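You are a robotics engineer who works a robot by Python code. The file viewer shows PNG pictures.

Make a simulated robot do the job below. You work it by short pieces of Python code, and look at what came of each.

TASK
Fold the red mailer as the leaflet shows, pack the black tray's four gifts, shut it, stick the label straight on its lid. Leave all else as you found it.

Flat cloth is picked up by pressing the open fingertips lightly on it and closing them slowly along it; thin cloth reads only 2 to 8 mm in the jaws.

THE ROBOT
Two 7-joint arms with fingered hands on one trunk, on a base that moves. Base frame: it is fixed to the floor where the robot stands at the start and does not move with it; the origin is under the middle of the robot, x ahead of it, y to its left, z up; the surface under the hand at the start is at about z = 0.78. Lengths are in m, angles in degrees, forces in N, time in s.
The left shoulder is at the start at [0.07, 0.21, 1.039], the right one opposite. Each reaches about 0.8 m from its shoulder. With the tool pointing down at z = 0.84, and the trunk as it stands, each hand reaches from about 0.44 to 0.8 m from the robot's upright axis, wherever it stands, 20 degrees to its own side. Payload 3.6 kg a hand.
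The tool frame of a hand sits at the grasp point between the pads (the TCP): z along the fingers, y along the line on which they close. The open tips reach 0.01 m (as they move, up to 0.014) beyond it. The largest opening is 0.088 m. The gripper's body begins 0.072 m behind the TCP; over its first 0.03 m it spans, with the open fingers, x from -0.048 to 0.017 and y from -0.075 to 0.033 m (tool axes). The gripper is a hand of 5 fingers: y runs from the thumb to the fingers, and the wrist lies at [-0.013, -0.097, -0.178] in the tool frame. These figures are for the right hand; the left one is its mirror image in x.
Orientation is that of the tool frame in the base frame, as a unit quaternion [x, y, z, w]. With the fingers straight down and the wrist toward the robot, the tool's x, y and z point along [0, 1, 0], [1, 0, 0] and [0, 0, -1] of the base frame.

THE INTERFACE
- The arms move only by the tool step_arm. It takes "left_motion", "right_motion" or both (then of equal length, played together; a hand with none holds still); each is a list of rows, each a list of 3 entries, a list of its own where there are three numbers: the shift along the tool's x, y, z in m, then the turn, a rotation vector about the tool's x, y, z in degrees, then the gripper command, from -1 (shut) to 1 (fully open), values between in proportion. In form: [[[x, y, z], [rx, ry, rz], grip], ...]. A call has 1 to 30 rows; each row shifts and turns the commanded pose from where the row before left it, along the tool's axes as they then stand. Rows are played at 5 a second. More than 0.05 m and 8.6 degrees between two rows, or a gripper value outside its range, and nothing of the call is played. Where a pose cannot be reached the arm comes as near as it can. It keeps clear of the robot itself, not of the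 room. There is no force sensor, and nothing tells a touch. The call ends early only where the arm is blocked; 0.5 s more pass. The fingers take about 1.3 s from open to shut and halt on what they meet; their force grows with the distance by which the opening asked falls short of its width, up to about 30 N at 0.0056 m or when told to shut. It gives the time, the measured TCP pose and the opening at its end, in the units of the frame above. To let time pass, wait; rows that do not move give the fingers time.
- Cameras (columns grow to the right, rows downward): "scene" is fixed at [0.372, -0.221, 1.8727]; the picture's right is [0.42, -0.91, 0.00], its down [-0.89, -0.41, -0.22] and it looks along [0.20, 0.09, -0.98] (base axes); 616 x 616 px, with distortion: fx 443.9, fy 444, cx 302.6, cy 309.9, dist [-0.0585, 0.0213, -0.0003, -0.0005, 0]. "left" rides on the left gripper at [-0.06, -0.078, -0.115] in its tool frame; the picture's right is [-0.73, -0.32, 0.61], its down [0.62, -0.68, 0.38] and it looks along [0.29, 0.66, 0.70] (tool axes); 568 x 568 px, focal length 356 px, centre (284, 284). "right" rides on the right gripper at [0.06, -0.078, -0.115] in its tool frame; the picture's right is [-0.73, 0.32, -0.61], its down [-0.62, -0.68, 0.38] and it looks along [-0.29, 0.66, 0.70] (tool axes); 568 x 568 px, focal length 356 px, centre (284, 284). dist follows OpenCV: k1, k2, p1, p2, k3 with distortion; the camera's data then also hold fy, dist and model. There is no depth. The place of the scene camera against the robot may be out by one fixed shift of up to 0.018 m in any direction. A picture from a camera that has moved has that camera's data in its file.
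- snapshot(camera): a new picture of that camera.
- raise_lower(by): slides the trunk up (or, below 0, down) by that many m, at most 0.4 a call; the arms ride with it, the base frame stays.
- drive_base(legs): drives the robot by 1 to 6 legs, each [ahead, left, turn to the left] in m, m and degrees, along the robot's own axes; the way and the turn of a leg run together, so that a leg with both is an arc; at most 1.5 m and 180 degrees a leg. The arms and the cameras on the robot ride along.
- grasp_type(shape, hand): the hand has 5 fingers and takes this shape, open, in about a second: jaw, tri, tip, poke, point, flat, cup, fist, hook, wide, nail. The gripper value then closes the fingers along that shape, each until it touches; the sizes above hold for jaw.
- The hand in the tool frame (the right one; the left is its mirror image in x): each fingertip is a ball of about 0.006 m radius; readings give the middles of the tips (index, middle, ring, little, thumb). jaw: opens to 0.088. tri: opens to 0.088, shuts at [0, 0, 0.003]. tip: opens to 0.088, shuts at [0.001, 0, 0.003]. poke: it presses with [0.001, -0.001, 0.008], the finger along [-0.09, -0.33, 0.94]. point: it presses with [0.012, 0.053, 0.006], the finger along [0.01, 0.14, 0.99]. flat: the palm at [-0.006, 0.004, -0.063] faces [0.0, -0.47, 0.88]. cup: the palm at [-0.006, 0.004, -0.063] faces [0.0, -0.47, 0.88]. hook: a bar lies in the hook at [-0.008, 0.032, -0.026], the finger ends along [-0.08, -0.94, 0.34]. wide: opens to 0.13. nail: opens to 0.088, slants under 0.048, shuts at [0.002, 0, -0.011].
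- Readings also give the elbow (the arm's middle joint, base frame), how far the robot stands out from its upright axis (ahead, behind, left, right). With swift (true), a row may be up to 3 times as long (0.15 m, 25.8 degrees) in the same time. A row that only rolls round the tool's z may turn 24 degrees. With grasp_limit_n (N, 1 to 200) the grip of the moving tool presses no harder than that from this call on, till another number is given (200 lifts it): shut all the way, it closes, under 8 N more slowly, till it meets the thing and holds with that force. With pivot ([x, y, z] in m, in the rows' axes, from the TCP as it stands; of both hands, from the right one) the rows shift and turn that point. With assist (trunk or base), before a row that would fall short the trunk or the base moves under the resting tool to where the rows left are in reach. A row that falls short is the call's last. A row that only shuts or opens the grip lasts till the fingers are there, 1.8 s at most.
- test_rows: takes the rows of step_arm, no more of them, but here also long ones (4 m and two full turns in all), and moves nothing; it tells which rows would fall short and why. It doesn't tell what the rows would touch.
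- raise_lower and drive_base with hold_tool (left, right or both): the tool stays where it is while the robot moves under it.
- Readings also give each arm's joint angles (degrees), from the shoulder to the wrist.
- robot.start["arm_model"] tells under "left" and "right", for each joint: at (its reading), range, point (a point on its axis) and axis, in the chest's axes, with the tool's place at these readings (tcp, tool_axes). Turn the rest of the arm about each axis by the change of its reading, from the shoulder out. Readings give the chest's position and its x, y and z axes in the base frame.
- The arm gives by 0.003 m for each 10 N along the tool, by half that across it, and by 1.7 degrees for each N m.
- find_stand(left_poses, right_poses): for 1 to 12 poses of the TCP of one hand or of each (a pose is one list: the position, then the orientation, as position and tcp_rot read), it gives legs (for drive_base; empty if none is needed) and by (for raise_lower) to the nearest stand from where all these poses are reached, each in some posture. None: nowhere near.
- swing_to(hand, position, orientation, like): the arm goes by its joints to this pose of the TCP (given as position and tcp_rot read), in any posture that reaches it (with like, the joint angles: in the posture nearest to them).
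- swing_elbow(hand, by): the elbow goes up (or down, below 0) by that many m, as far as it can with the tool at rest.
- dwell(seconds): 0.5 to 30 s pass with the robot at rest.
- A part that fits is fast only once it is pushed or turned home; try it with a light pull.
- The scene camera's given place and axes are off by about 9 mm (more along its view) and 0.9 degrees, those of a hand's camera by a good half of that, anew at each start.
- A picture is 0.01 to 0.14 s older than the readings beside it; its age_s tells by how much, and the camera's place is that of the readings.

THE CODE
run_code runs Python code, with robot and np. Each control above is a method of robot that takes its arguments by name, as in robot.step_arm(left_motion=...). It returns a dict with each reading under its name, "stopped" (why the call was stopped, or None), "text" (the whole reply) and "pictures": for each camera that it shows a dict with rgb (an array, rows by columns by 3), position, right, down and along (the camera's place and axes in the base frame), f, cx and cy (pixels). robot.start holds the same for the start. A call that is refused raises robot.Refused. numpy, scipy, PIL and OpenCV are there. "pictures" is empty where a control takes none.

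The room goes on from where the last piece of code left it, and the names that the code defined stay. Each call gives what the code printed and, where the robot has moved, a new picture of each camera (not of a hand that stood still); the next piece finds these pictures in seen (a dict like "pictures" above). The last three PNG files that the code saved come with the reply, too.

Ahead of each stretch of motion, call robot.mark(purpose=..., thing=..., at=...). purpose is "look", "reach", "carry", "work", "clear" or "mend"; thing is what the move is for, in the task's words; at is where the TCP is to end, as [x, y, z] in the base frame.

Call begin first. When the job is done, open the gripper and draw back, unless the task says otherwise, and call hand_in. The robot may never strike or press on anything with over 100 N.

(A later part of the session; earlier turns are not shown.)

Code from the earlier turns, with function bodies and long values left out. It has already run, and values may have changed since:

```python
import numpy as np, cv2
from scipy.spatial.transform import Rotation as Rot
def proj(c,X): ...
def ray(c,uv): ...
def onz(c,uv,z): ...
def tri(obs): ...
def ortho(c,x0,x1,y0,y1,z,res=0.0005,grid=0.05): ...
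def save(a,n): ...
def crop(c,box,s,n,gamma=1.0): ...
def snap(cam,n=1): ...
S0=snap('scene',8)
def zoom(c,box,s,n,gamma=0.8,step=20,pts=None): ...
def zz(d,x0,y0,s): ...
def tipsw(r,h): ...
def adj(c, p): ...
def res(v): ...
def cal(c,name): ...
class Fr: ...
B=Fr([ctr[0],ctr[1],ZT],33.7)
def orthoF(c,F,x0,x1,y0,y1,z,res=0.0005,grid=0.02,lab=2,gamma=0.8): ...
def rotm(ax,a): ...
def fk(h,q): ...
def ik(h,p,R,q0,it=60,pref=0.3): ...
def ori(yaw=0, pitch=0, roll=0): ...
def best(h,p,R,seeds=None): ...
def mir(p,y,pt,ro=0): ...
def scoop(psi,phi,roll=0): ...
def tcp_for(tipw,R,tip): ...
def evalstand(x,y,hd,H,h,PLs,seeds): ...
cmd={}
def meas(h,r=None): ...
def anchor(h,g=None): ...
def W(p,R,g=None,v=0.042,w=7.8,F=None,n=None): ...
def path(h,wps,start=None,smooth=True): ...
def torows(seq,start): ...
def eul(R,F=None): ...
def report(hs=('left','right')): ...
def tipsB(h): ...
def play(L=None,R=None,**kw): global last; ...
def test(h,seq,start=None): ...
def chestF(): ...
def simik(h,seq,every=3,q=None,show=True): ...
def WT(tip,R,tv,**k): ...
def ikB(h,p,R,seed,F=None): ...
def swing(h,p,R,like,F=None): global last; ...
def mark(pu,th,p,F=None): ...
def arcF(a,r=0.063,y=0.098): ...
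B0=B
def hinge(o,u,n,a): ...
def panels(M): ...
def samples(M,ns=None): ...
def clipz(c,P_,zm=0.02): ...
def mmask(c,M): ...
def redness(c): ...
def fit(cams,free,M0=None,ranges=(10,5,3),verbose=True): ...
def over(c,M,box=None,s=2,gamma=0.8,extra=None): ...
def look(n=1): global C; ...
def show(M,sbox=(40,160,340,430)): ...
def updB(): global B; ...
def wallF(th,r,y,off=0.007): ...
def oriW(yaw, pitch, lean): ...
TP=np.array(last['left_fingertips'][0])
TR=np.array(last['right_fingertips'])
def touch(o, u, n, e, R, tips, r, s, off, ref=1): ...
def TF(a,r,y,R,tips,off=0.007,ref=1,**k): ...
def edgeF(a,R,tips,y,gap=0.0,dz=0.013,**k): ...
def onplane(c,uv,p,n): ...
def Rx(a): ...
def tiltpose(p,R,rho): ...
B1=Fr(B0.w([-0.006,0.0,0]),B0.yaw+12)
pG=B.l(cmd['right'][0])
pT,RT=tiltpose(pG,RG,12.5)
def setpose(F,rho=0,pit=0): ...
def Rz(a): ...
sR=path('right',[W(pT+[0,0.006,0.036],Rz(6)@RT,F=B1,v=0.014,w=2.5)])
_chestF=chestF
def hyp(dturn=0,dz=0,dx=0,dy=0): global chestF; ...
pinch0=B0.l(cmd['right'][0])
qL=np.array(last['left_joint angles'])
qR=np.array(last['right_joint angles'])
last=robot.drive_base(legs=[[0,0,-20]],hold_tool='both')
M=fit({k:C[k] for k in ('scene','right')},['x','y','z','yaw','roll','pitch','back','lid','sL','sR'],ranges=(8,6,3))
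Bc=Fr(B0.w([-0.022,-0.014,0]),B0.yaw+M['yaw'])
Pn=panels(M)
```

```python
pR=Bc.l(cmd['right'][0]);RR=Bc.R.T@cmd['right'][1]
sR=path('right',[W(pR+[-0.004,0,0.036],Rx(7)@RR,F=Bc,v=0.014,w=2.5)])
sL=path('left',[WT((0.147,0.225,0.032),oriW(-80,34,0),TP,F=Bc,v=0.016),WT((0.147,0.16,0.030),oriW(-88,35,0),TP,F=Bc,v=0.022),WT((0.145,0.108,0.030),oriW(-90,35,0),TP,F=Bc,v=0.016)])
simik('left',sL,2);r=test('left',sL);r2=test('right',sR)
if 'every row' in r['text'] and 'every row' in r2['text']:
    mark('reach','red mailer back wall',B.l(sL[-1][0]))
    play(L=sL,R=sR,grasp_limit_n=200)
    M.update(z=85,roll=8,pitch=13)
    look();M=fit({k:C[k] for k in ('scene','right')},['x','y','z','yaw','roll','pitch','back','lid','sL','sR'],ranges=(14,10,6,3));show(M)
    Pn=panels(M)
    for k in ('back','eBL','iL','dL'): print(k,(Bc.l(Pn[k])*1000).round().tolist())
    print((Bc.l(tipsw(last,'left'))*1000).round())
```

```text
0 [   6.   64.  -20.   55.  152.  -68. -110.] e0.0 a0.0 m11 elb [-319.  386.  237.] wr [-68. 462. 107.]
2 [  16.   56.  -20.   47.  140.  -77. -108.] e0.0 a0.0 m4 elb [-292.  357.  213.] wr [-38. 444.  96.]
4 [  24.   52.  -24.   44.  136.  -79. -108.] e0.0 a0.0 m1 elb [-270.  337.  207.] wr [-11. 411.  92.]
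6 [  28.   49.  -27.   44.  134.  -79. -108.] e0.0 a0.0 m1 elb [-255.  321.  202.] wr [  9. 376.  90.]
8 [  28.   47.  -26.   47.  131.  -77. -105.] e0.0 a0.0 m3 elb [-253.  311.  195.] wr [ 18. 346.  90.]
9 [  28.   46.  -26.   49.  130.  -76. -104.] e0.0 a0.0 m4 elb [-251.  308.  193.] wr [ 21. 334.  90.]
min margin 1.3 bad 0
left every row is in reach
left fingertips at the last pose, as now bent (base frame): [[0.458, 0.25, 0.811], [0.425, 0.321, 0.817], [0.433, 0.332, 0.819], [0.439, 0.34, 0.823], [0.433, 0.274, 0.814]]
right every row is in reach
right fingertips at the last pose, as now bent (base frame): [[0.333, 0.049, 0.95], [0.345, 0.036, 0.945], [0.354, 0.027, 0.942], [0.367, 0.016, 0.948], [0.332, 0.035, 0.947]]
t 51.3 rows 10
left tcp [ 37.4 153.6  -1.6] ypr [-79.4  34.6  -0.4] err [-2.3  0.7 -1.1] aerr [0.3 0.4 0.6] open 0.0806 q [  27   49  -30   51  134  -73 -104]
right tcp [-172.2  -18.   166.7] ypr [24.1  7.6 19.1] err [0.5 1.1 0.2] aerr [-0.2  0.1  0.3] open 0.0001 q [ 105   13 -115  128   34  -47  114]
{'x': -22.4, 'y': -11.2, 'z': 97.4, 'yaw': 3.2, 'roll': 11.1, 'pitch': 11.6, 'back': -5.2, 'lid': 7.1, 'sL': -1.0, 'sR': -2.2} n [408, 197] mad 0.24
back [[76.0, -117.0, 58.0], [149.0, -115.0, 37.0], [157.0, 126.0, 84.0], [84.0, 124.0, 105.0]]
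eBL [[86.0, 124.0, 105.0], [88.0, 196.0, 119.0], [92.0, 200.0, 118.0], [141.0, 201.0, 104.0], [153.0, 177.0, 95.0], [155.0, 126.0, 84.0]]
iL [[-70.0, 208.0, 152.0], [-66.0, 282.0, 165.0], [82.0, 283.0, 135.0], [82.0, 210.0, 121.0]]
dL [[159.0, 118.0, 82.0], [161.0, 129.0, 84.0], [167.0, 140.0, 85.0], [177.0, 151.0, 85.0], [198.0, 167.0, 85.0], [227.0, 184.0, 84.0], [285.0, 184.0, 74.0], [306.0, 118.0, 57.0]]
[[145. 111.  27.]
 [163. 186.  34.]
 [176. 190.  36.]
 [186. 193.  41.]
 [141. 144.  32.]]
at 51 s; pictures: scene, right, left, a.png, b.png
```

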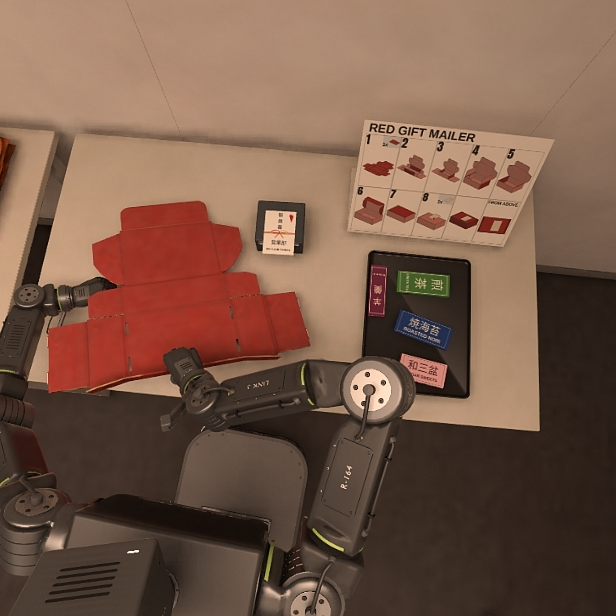

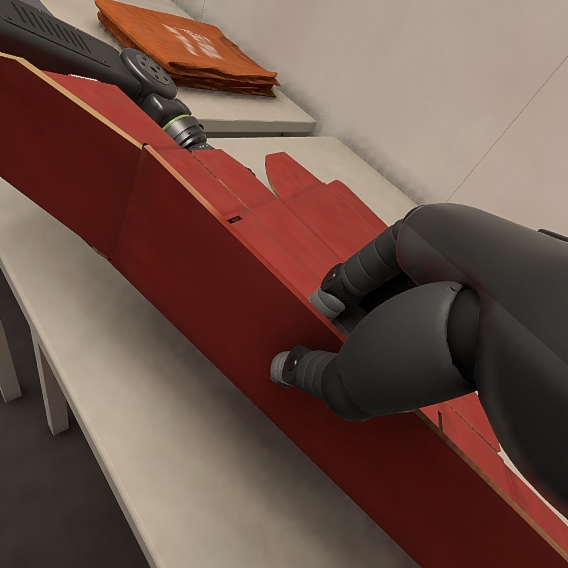

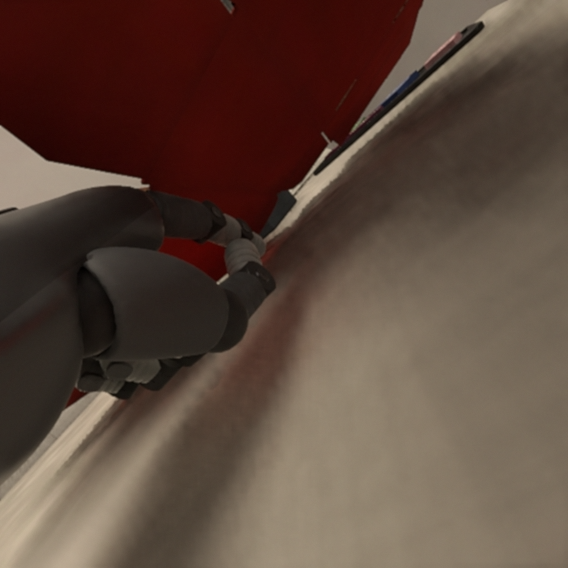

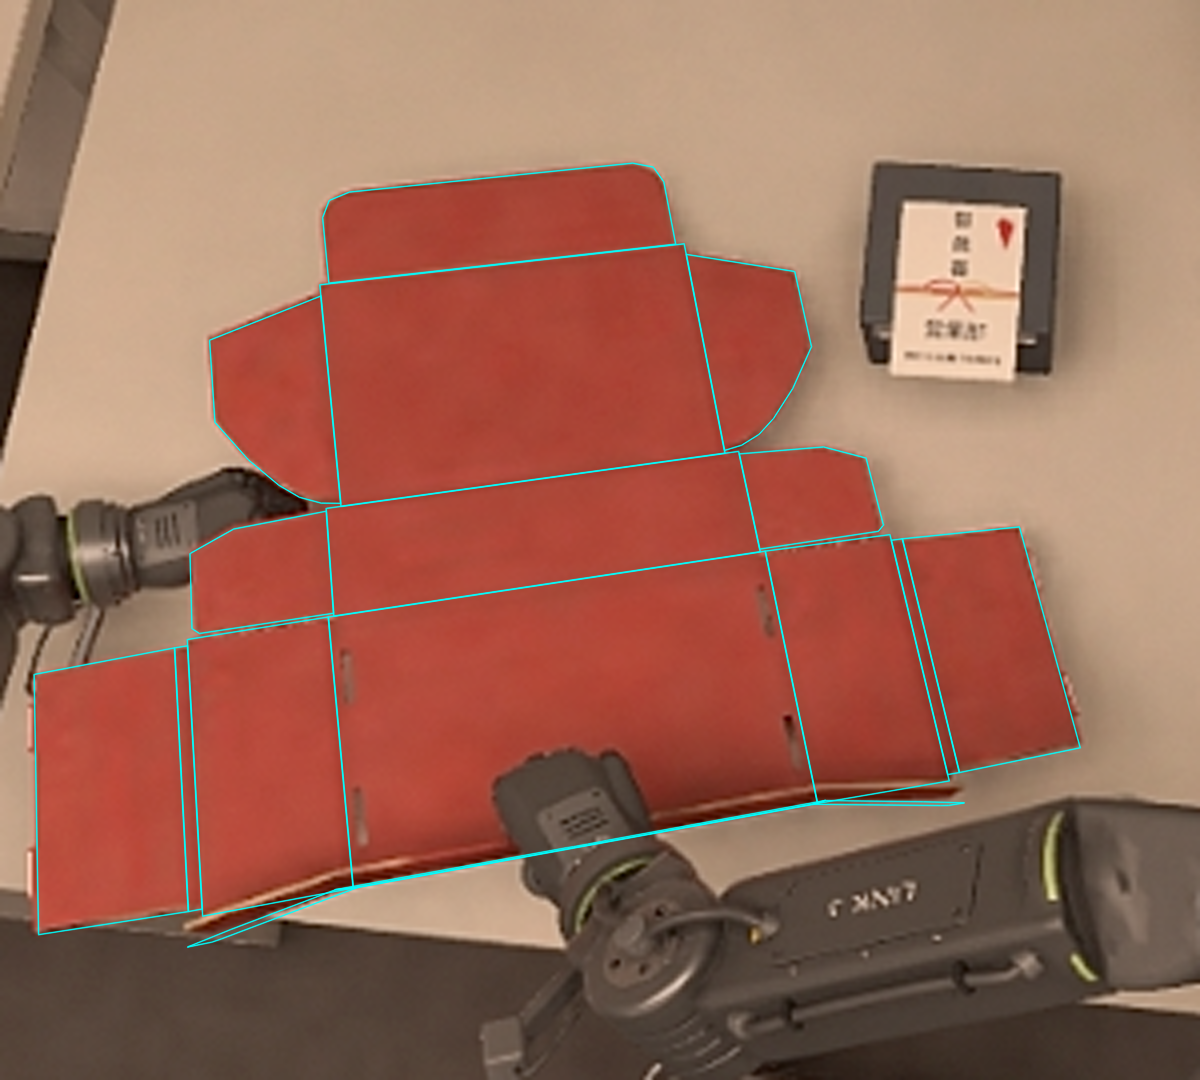

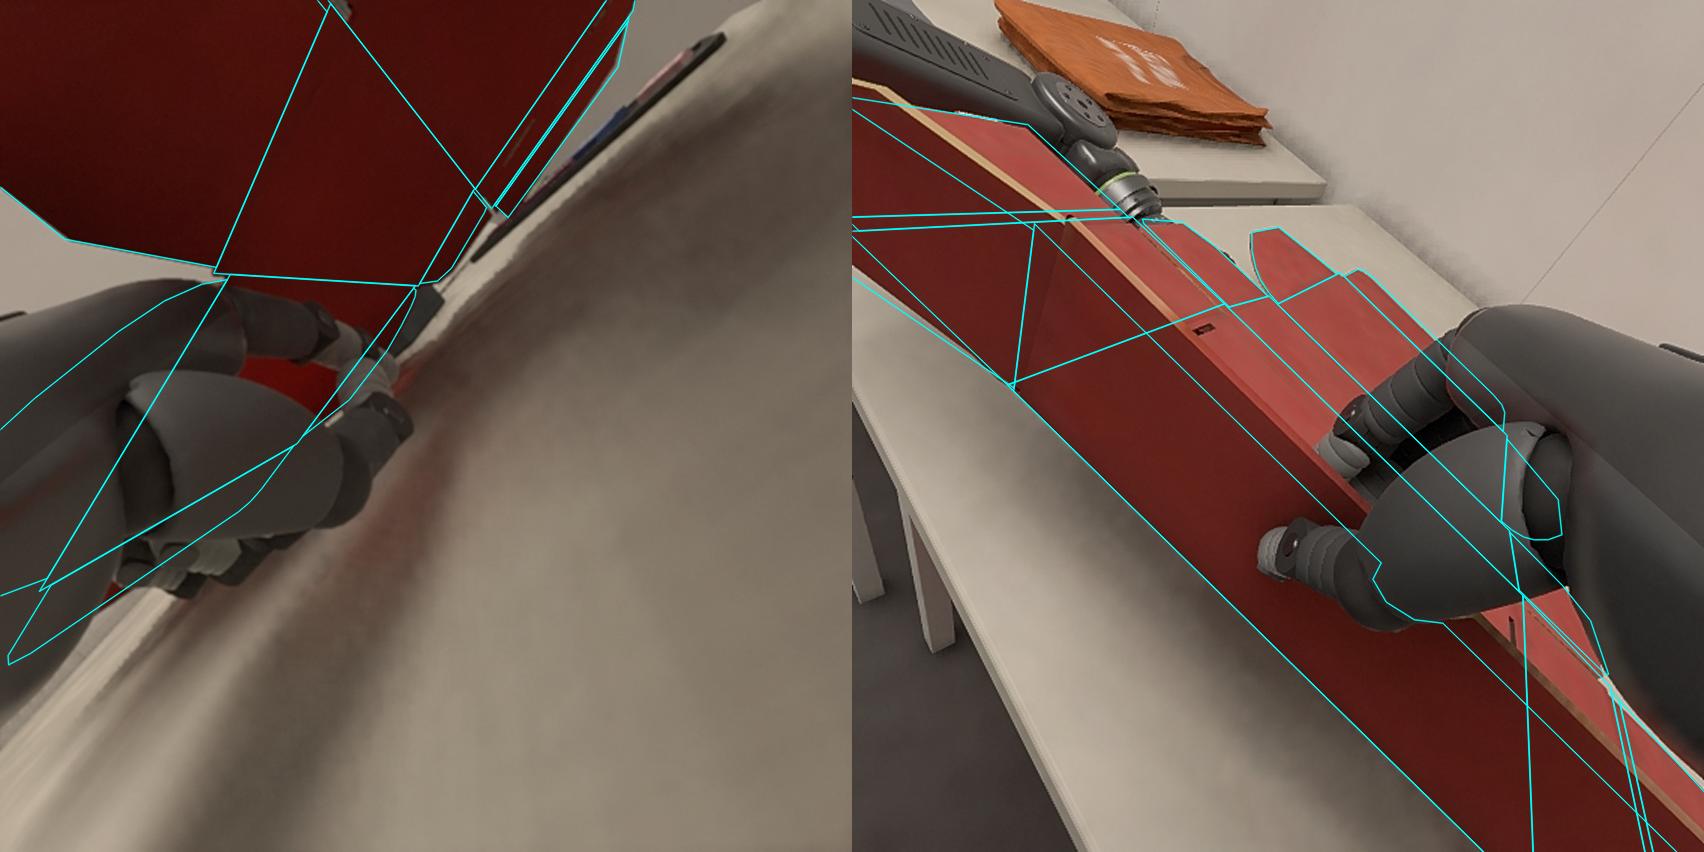

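```python
Mt=dict(M,front=78);Pf=panels(Mt)['front'];o=Pf[0];u=(Pf[1]-Pf[0])/0.076;e=(Pf[-1]-Pf[0])/0.246
th=tipsw(last,'right')[4];print('thumb on wall r,y',(th-o)@u,(th-o)@e-0.123)
sR=path('right',[W((-0.094,0.016,0.11),ori(11,8,12),F=Bc,v=0.022),W((-0.106,0.026,0.050),ori(7,12,3),F=Bc,v=0.016)])
sL=path('left',[WT((0.142,0.103,0.032),oriW(-90,35,0),TP,F=Bc,n=3)])
r=test('right',sR)
if 'every row' in r['text']:
    mark('carry','red mailer',B.l(sR[-1][0]))
    play(L=sL,R=sR)
    M.update(z=28,roll=2,pitch=-16,x=-26,back=0,lid=0,sR=0,sL=0,front=80)
    look();M=fit({k:C[k] for k in ('scene','right')},['x','y','z','yaw','roll','pitch','back','lid','sL','sR'],ranges=(14,10,6,3));show(M)
```

```text
thumb on wall r,y 0.04550781533849973 0.02741819715575064
right every row is in reach
right fingertips at the last pose, as now bent (base frame): [[0.315, 0.035, 0.831], [0.323, 0.023, 0.831], [0.33, 0.013, 0.832], [0.34, 0.002, 0.842], [0.311, 0.025, 0.83]]
t 53.2 rows 7
left tcp [ 36.3 147.8  -0.4] ypr [-79.5  34.7  -0.3] err [-1.4  0.3 -1.9] aerr [0.2 0.3 0.6] open 0.0806 q [  27   50  -32   55  136  -71 -104]
right tcp [-197.   -17.    50.6] ypr [17.4 11.9  2.7] err [0.8 0.2 0.6] aerr [-0.3 -0.   0.4] open 0.0001 q [  85    0 -122  123   16  -79  115]
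{'x': -33.7, 'y': -23.8, 'z': 15.7, 'yaw': 1.1, 'roll': 2.1, 'pitch': -7.7, 'back': 10.2, 'lid': -8.7, 'sL': 4.3, 'sR': 1.3} n [251, 137] mad 0.21
at 53 s; pictures: scene, right, left, a.png, b.png
```

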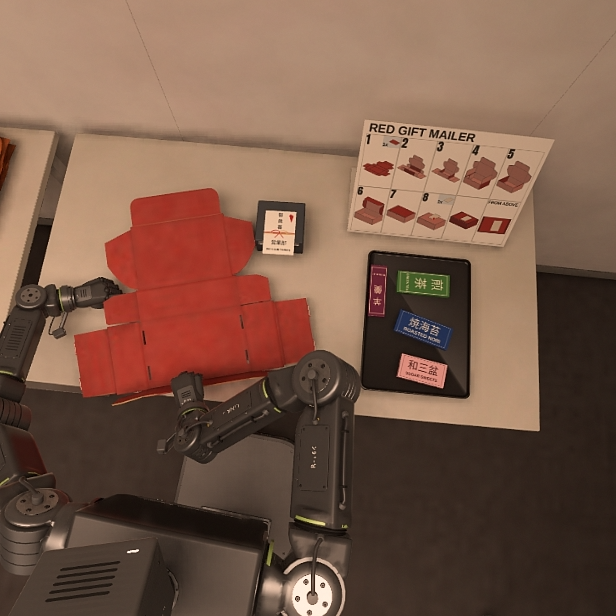

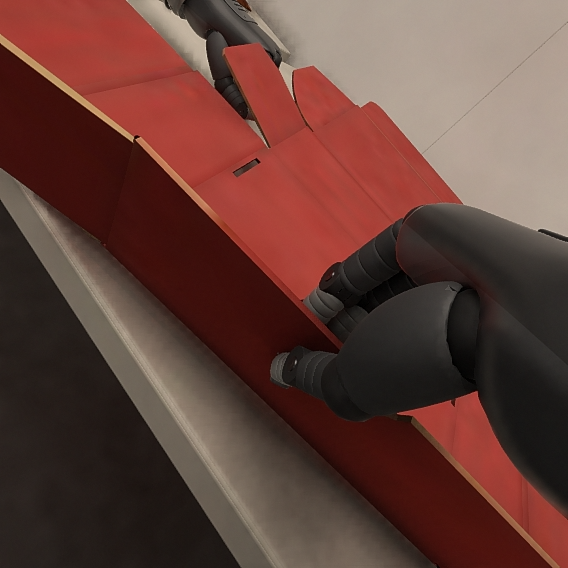

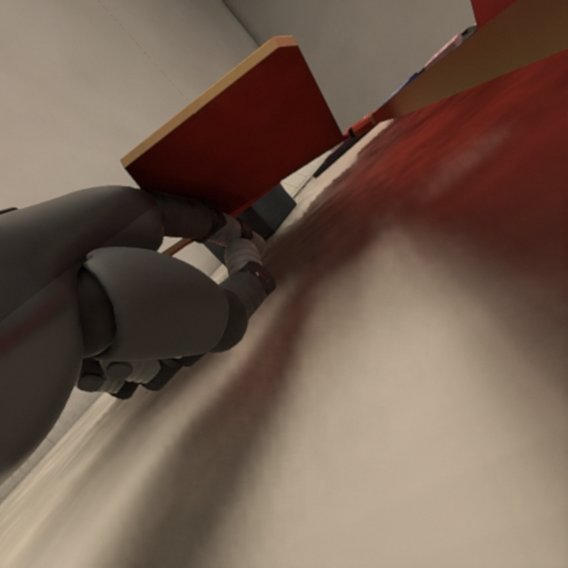

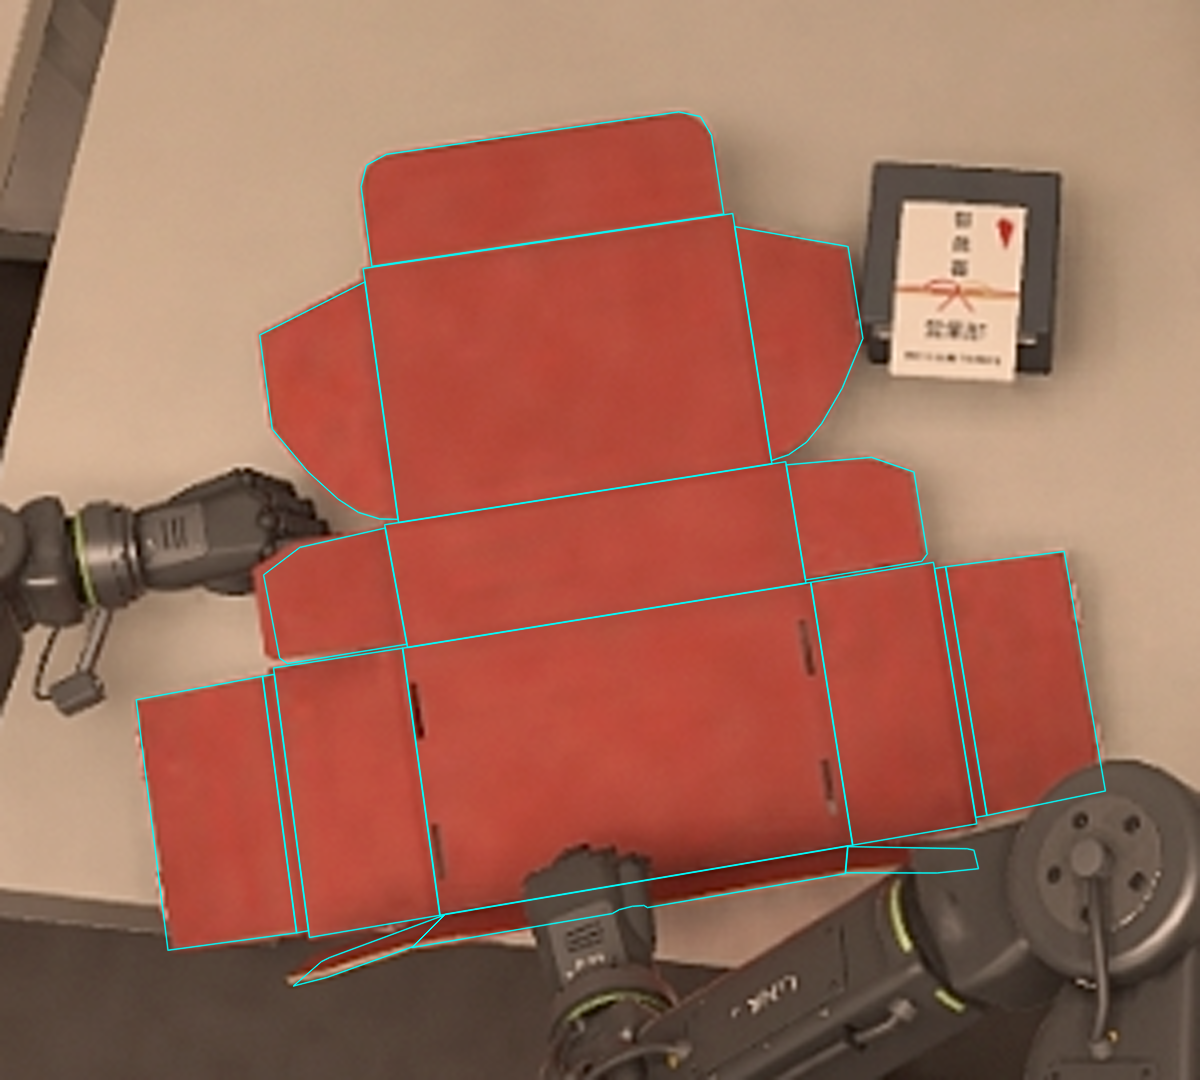

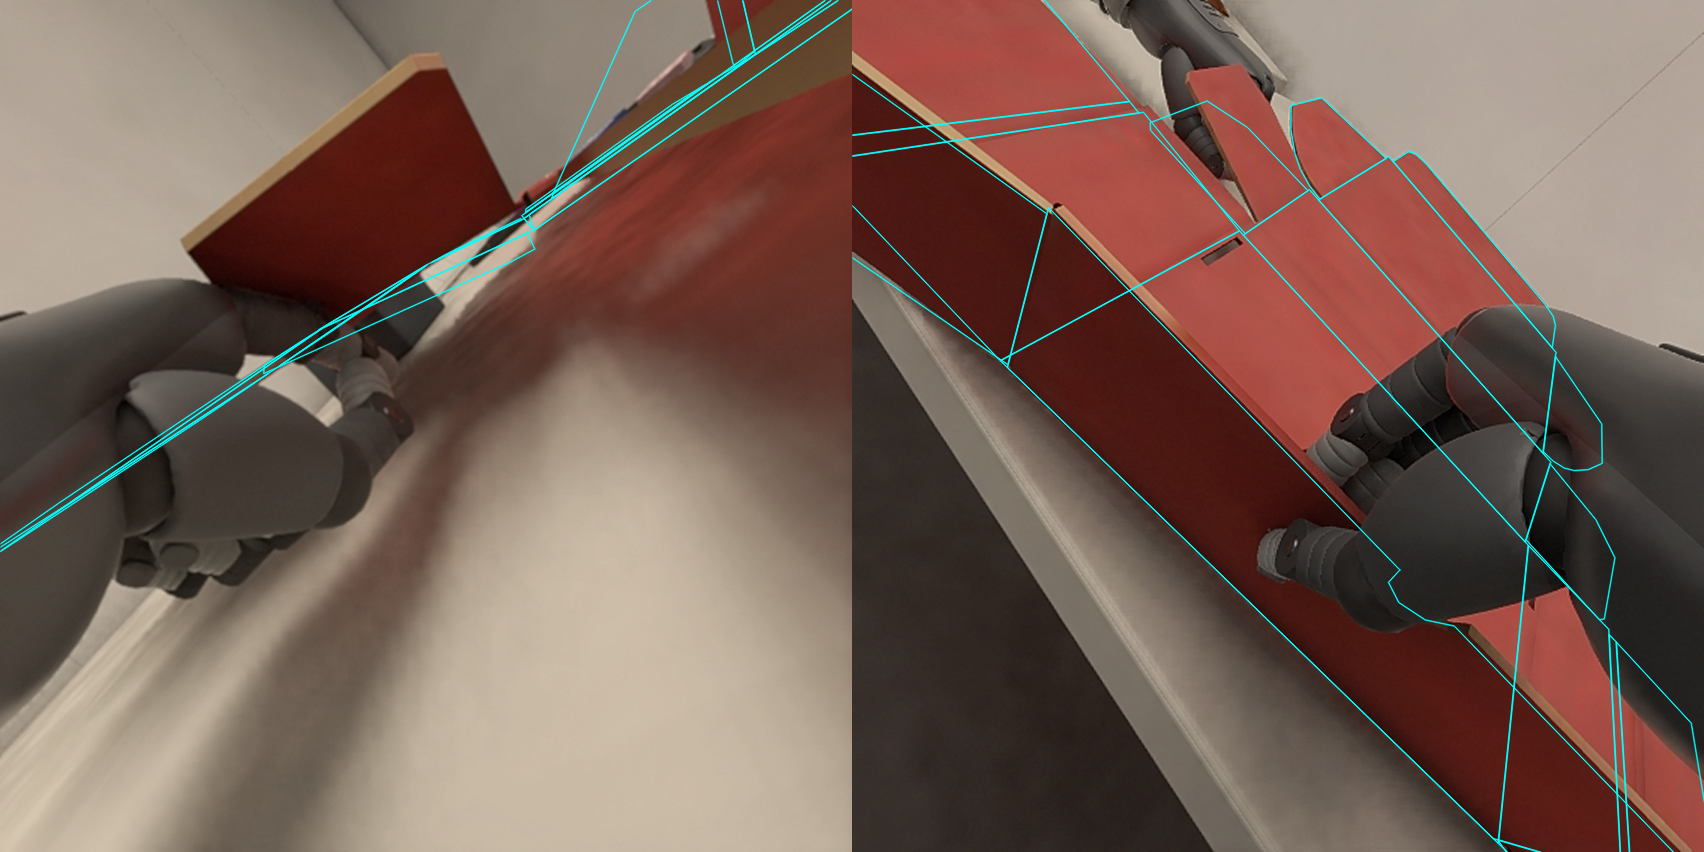

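```python
updB();pR=B.l(cmd['right'][0]);print(pR,eul(cmd['right'][1]))
RR=B.R.T@cmd['right'][1]
sR=[(cmd['right'][0],cmd['right'][1],0.2)]
mark('reach','red mailer base',(-0.035,0.005,0.01))
play(R=sR)
Rh=ori(10,1)
sR=path('right',[W(pR+[-0.004,-0.003,0.036],ori(11,8,1),v=0.022),W((-0.065,0.015,0.096),ori(10,4),v=0.03),W((-0.036,0.005,0.082),Rh,v=0.03),W((-0.035,0.005,0.032),Rh,v=0.025),W((-0.035,0.005,0.0015),Rh,v=0.009)])
for p,R,g in sR: print((B.l(p+TR[[0,4]]@R.T)*1000).round().ravel())
r=test('right',sR)
if 'every row' in r['text']:
    play(R=sR)
    M.update(z=0,roll=0,pitch=0,back=32,lid=-8,sL=0,sR=0,eBL=30,front=77)
    look();M=fit({k:C[k] for k in ('scene','right')},['x','y','yaw','back','lid','eBL'],ranges=(14,10,6,3));show(M);updB();print(tipsB('left'))
```

```text
[-0.0956  0.0285  0.05  ] [10.8 12.   3. ]
t 55.0 rows 1
right tcp [-95.8  29.1  49.4] ypr [11.  11.6  2.7] err [-0.1  0.7 -0.6] aerr [-0.3  0.3  0.2] open 0.0515 q [  85    0 -122  123   16  -79  115]
[ -69.   37.   76. -131.   19.   66.]
[ -67.   36.   88. -129.   18.   81.]
[-37.  26.  94. -99.   9.  90.]
[ -9.  17.  83. -71.  -0.  82.]
[ -5.  16.  62. -68.  -1.  62.]
[ -5.  16.  35. -67.  -1.  35.]
[ -5.  16.  21. -67.  -1.  21.]
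[ -5.  16.   9. -67.  -1.   9.]
[ -5.  16.   1. -67.  -1.   1.]
[ -5.  16.  -2. -67.  -1.  -2.]
right every row is in reach
right fingertips at the last pose, as now bent (base frame): [[0.396, 0.07, 0.781], [0.408, 0.06, 0.782], [0.417, 0.051, 0.785], [0.427, 0.042, 0.795], [0.354, 0.02, 0.782]]
t 57.6 rows 10
right tcp [-31.7   7.5   8. ] ypr [10.3  1.9  0. ] err [3.3 2.5 6.5] aerr [ 0.2 -0.8  0.3] open 0.0527 q [  79    3 -117  104   28  -65   96]
{'x': -13.5, 'y': -51.2, 'yaw': 6.0, 'back': 15.2, 'lid': 0.2, 'eBL': -25.1} n [89, 6] mad 0.77
[[137.4 140.5  28.3]
 [158.  214.7  35.5]
 [171.3 218.7  37.7]
 [181.2 221.9  42.4]
 [134.7 173.8  33.2]]
at 58 s; pictures: scene, right, a.png, b.png
```

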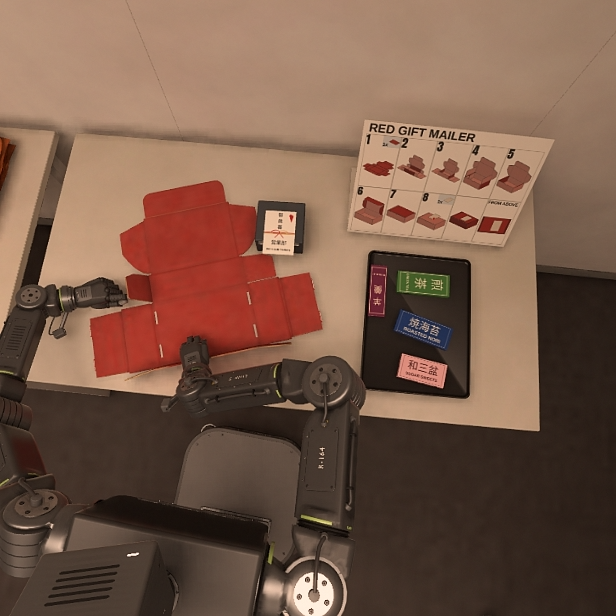

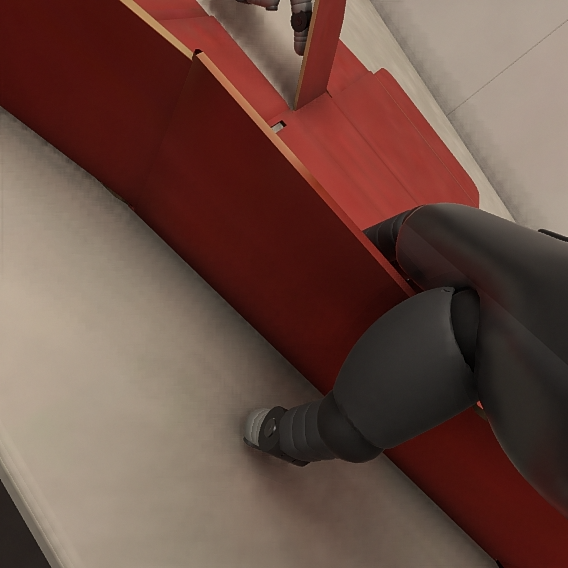

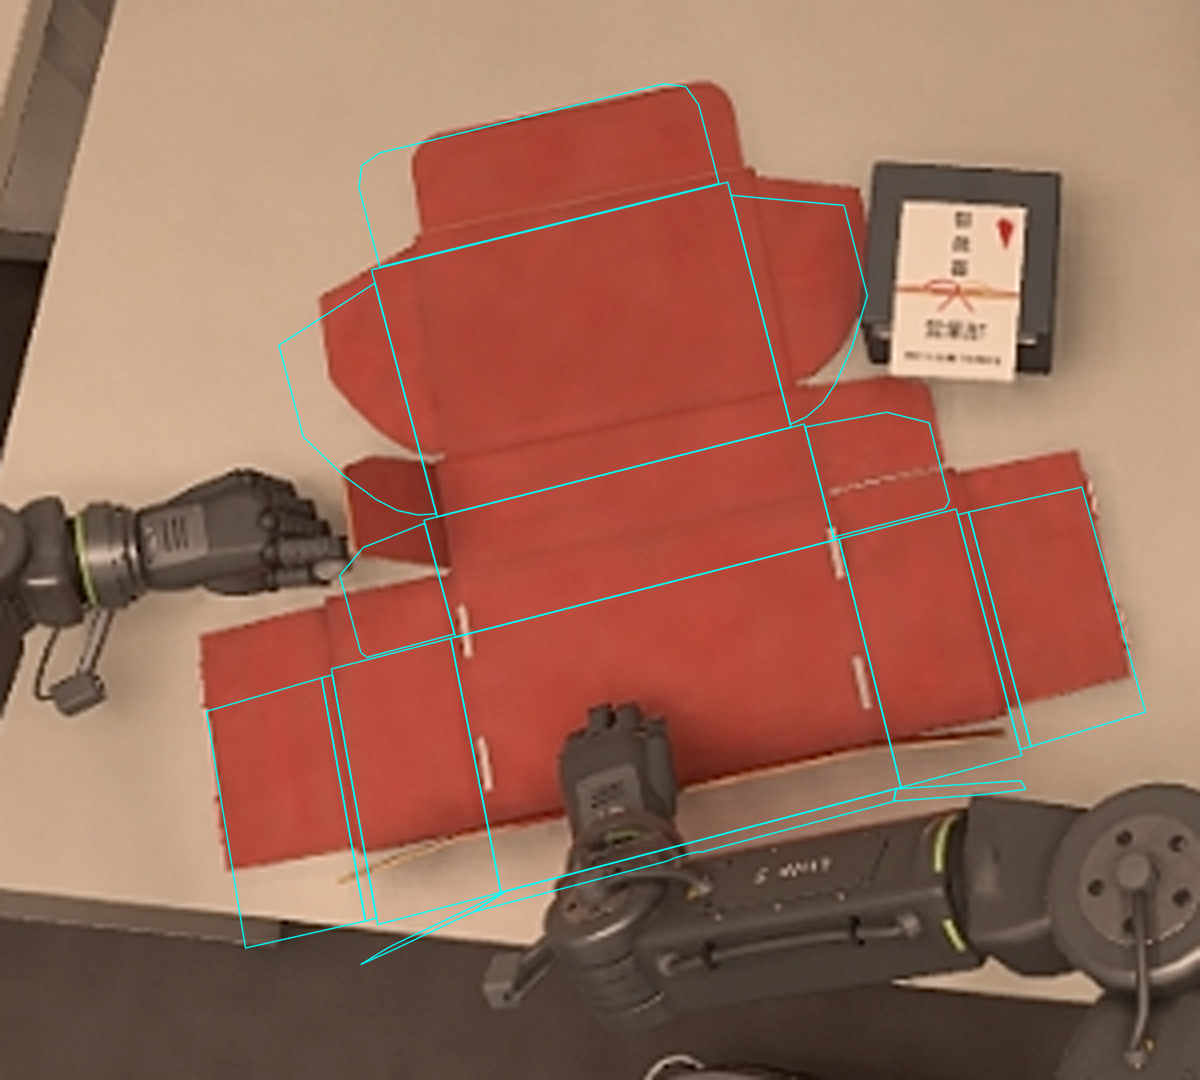

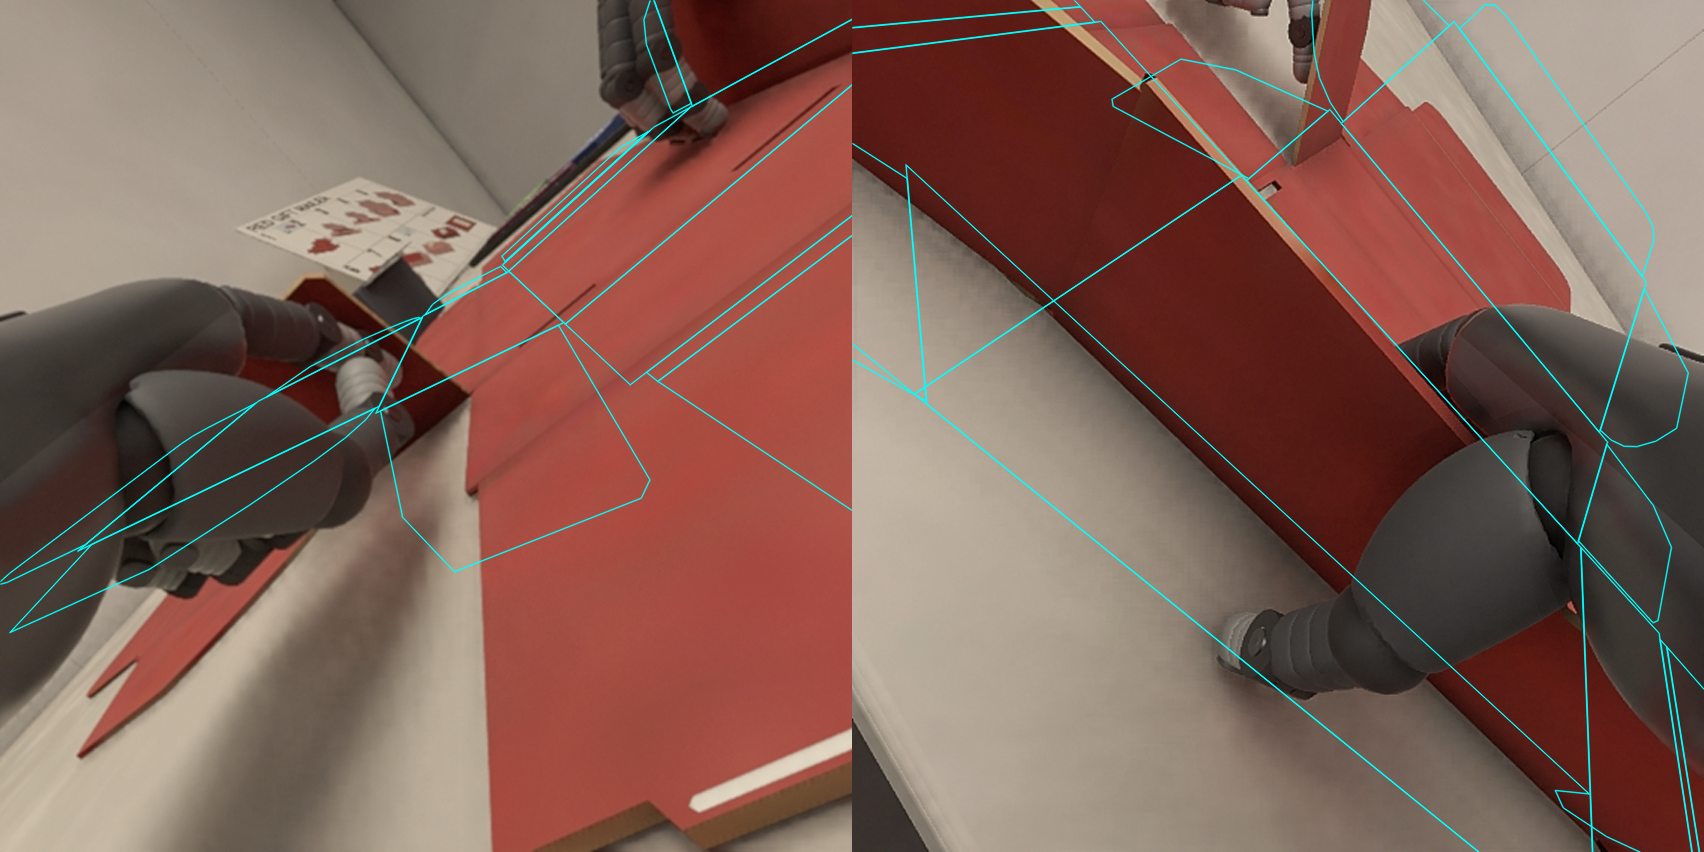

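```python
M.update(x=28,y=-48,yaw=3,back=0,lid=0,eBL=65,front=77)
M=fit({k:C[k] for k in ('scene',)},['x','y','yaw'],ranges=(10,6,3))
M=fit(C,['x','y','yaw','front','eBL','dR'],ranges=(6,4,3));show(M);updB();print(tipsB('left'),tipsB('right'));report()
d=np.abs(C['scene']['rgb'].astype(int)-S0['rgb'].astype(int))[195:262,258:312].mean();print('dispenser diff',d)
print(B.l(C['left']['position']))
```

```text
{'x': 22.7, 'y': -47.9, 'yaw': 3.5} n [380] mad 0.38
{'x': 21.7, 'y': -48.1, 'yaw': 3.4, 'front': 79.2, 'eBL': 63.0, 'dR': 4.9} n [414, 188, 172] mad 0.44
[[ 95.4 145.7  28.3]
 [112.6 220.8  35.5]
 [125.7 225.4  37.7]
 [135.4 229.1  42.4]
 [ 91.2 178.9  33.2]] [[ -54.2   45.6    5.7]
 [ -53.1   32.     6.7]
 [ -50.7   16.7    8.3]
 [ -46.6    5.1   18.6]
 [-115.6   32.1    3.6]]
left tcp [105.6 188.4   0. ] ypr [-87.9  34.7  -0.3] err [-3.  -0.  -1.5] aerr [0.3 0.3 0.6] open 0.0806 q [  27   50  -33   53  136  -71 -104]
right tcp [-85.3  36.3   8. ] ypr [8.  1.9 0. ] err [3.4 2.4 6.5] aerr [ 0.1 -0.8  0.3] open 0.0527 q [  79    3 -117  104   28  -65   96]
dispenser diff 3.40280081076101
[0.0375 0.3162 0.0469]
at 58 s; pictures: a.png, b.png
```

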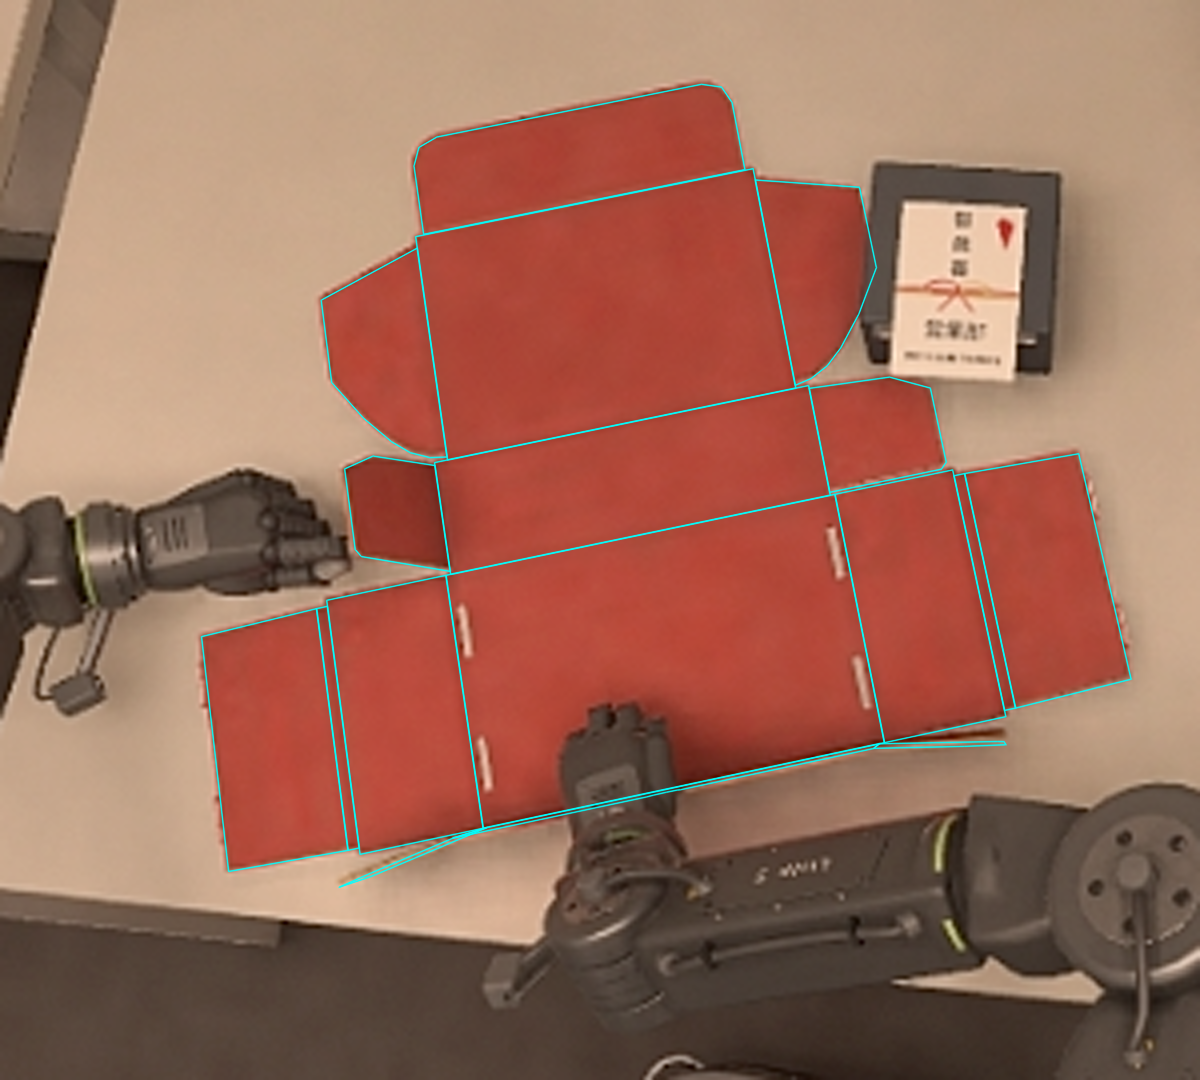

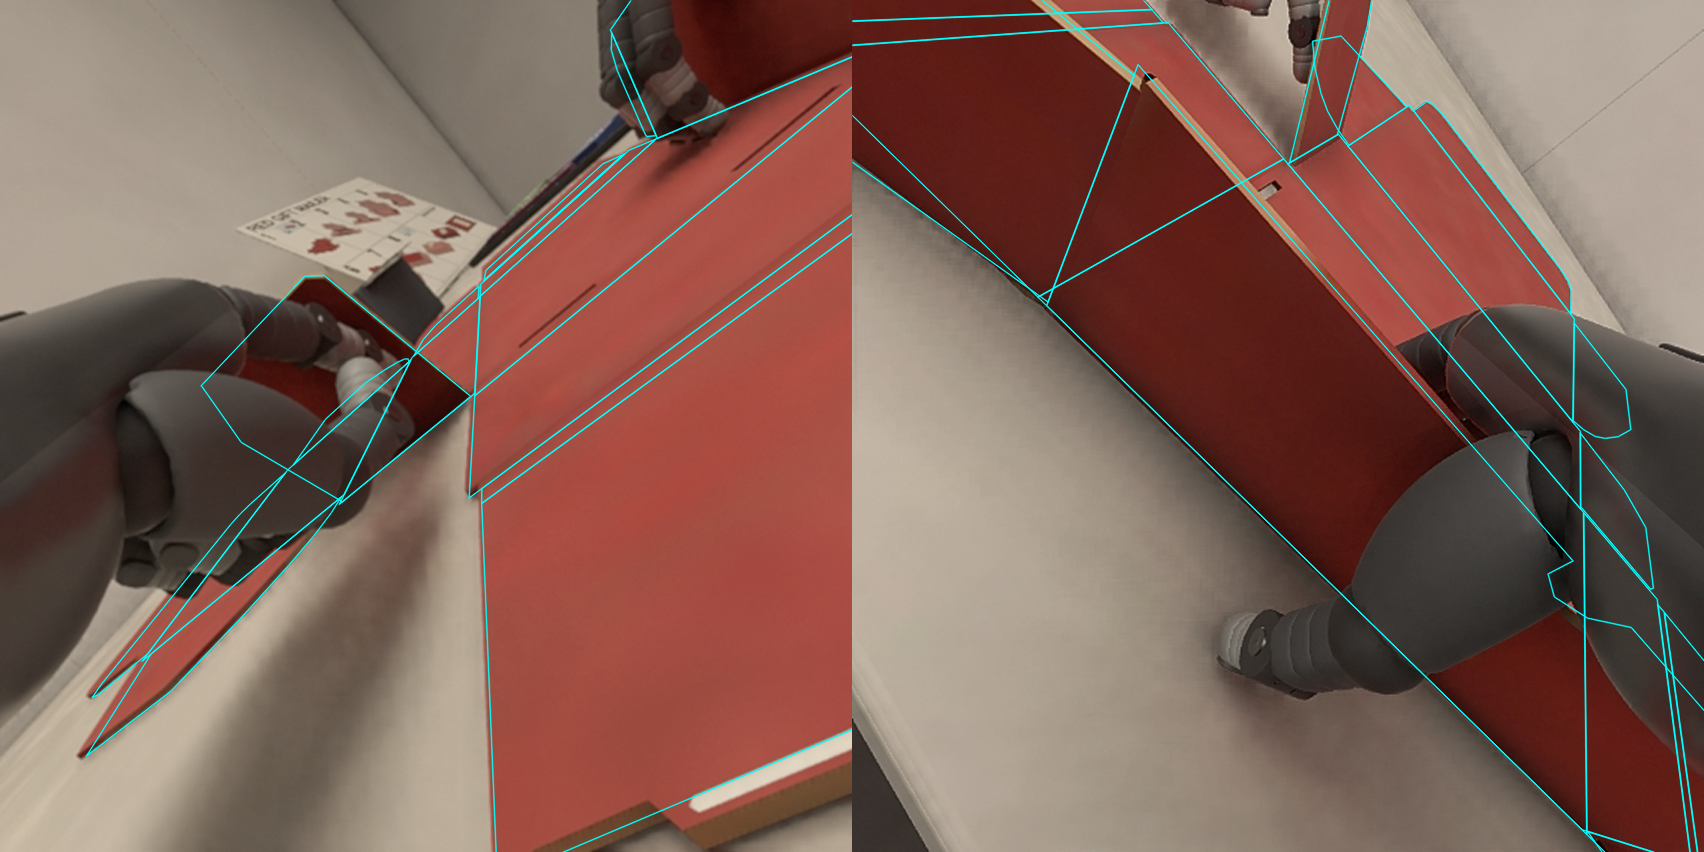

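```python
Bc=Fr(B0.w([-0.016,-0.012,0]),B0.yaw+5)
sR=path('right',[W((-0.091,0.026,0.046),ori(3,5),g=0.0,v=0.02)])
tl_=B.l(cmd['left'][0]+cmd['left'][1]@TP)
sL=path('left',[WT((0.144,0.165,0.032),oriW(-86,33,0),TP,F=Bc,v=0.022)])
mark('mend','red mailer front wall',(-0.091,0.026,0.046))
play(L=sL,R=sR)
play(R=[(cmd['right'][0],cmd['right'][1],-1.0)])
c=cal(snap('left'),'left');c2=cal(snap('scene'),'scene');M['eBL']=35
M=fit({'left':c,'scene':c2},['x','y','yaw','eBL'],ranges=(10,6,3));save(over(c,M,None,1.5),'c.png')
sR=path('right',[W((-0.092,0.02,0.10),ori(6,6,9),F=Fr(B0.w([0.008,-0.036,0]),B0.yaw+4),v=0.022),W((-0.088,0.008,0.142),ori(9,6,16),F=Bc,v=0.02)])
r=test('right',sR)
if 'every row' in r['text']:
    mark('mend','red mailer',B.l(sR[-1][0]))
    play(R=sR)
    M.update(x=-16,y=-14,yaw=5,z=78,roll=9,pitch=10,back=-2,lid=3)
    look();M=fit({k:C[k] for k in ('scene','right')},['x','y','z','yaw','roll','pitch','back','lid','sL','sR','eBL'],ranges=(14,10,6,3));show(M)
    Pn=panels(M)
    for k in ('back','eBL','iL','dL'): print(k,(Bc.l(Pn[k])*1000).round().tolist())
    print((Bc.l(tipsw(last,'left'))*1000).round())
```

```text
t 58.9 rows 3
left tcp [109.5 255.    1.3] ypr [-84.1  32.7  -0. ] err [-2.1  1.  -1.7] aerr [0.3 0.1 0.3] open 0.0001 q [  23   54  -28   51  138  -74 -106]
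right tcp [-88.4  28.7  45.3] ypr [3.4 4.7 0. ] err [ 2.6  2.7 -0.7] aerr [-0.   0.3  0.4] open 0.043 q [  82    5 -114  112   28  -73  100]
t 61.1 rows 1
right tcp [-88.1  28.5  45.2] ypr [ 3.5  4.7 -0.1] err [ 2.9  2.5 -0.8] aerr [-0.1  0.3  0.5] open 0.0 q [  82    5 -114  112   28  -73  100]
{'x': 21.5, 'y': -48.7, 'yaw': 3.6, 'eBL': 26.9} n [181, 392] mad 0.4
right every row is in reach
right fingertips at the last pose, as now bent (base frame): [[0.341, 0.036, 0.924], [0.351, 0.027, 0.92], [0.361, 0.016, 0.917], [0.371, 0.005, 0.925], [0.338, 0.027, 0.923]]
t 62.8 rows 5
right tcp [-122.1   44.6  142.3] ypr [11.   5.8 15.6] err [1.6 0.8 0.3] aerr [-0.4  0.2  0.5] open 0.0 q [  88   17 -104  127   35  -62   99]
{'x': -23.5, 'y': -27.1, 'z': 76.7, 'yaw': -0.6, 'roll': 9.9, 'pitch': 10.4, 'back': 0.7, 'lid': 1.6, 'sL': 0.7, 'sR': 0.9, 'eBL': 27.9} n [384, 211] mad 0.22
back [[60.0, -140.0, 41.0], [135.0, -146.0, 29.0], [158.0, 96.0, 71.0], [84.0, 101.0, 84.0]]
eBL [[86.0, 101.0, 84.0], [97.0, 158.0, 128.0], [102.0, 160.0, 130.0], [152.0, 157.0, 121.0], [161.0, 137.0, 104.0], [156.0, 96.0, 72.0]]
iL [[-65.0, 196.0, 128.0], [-55.0, 269.0, 141.0], [93.0, 259.0, 115.0], [88.0, 186.0, 101.0]]
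dL [[160.0, 87.0, 70.0], [163.0, 98.0, 71.0], [170.0, 109.0, 72.0], [181.0, 119.0, 73.0], [202.0, 133.0, 73.0], [232.0, 148.0, 72.0], [291.0, 144.0, 64.0], [307.0, 76.0, 49.0]]
[[142. 168.  30.]
 [157. 244.  38.]
 [170. 249.  40.]
 [179. 253.  45.]
 [137. 201.  34.]]
at 63 s; pictures: scene, right, left, c.png, a.png, b.png
```

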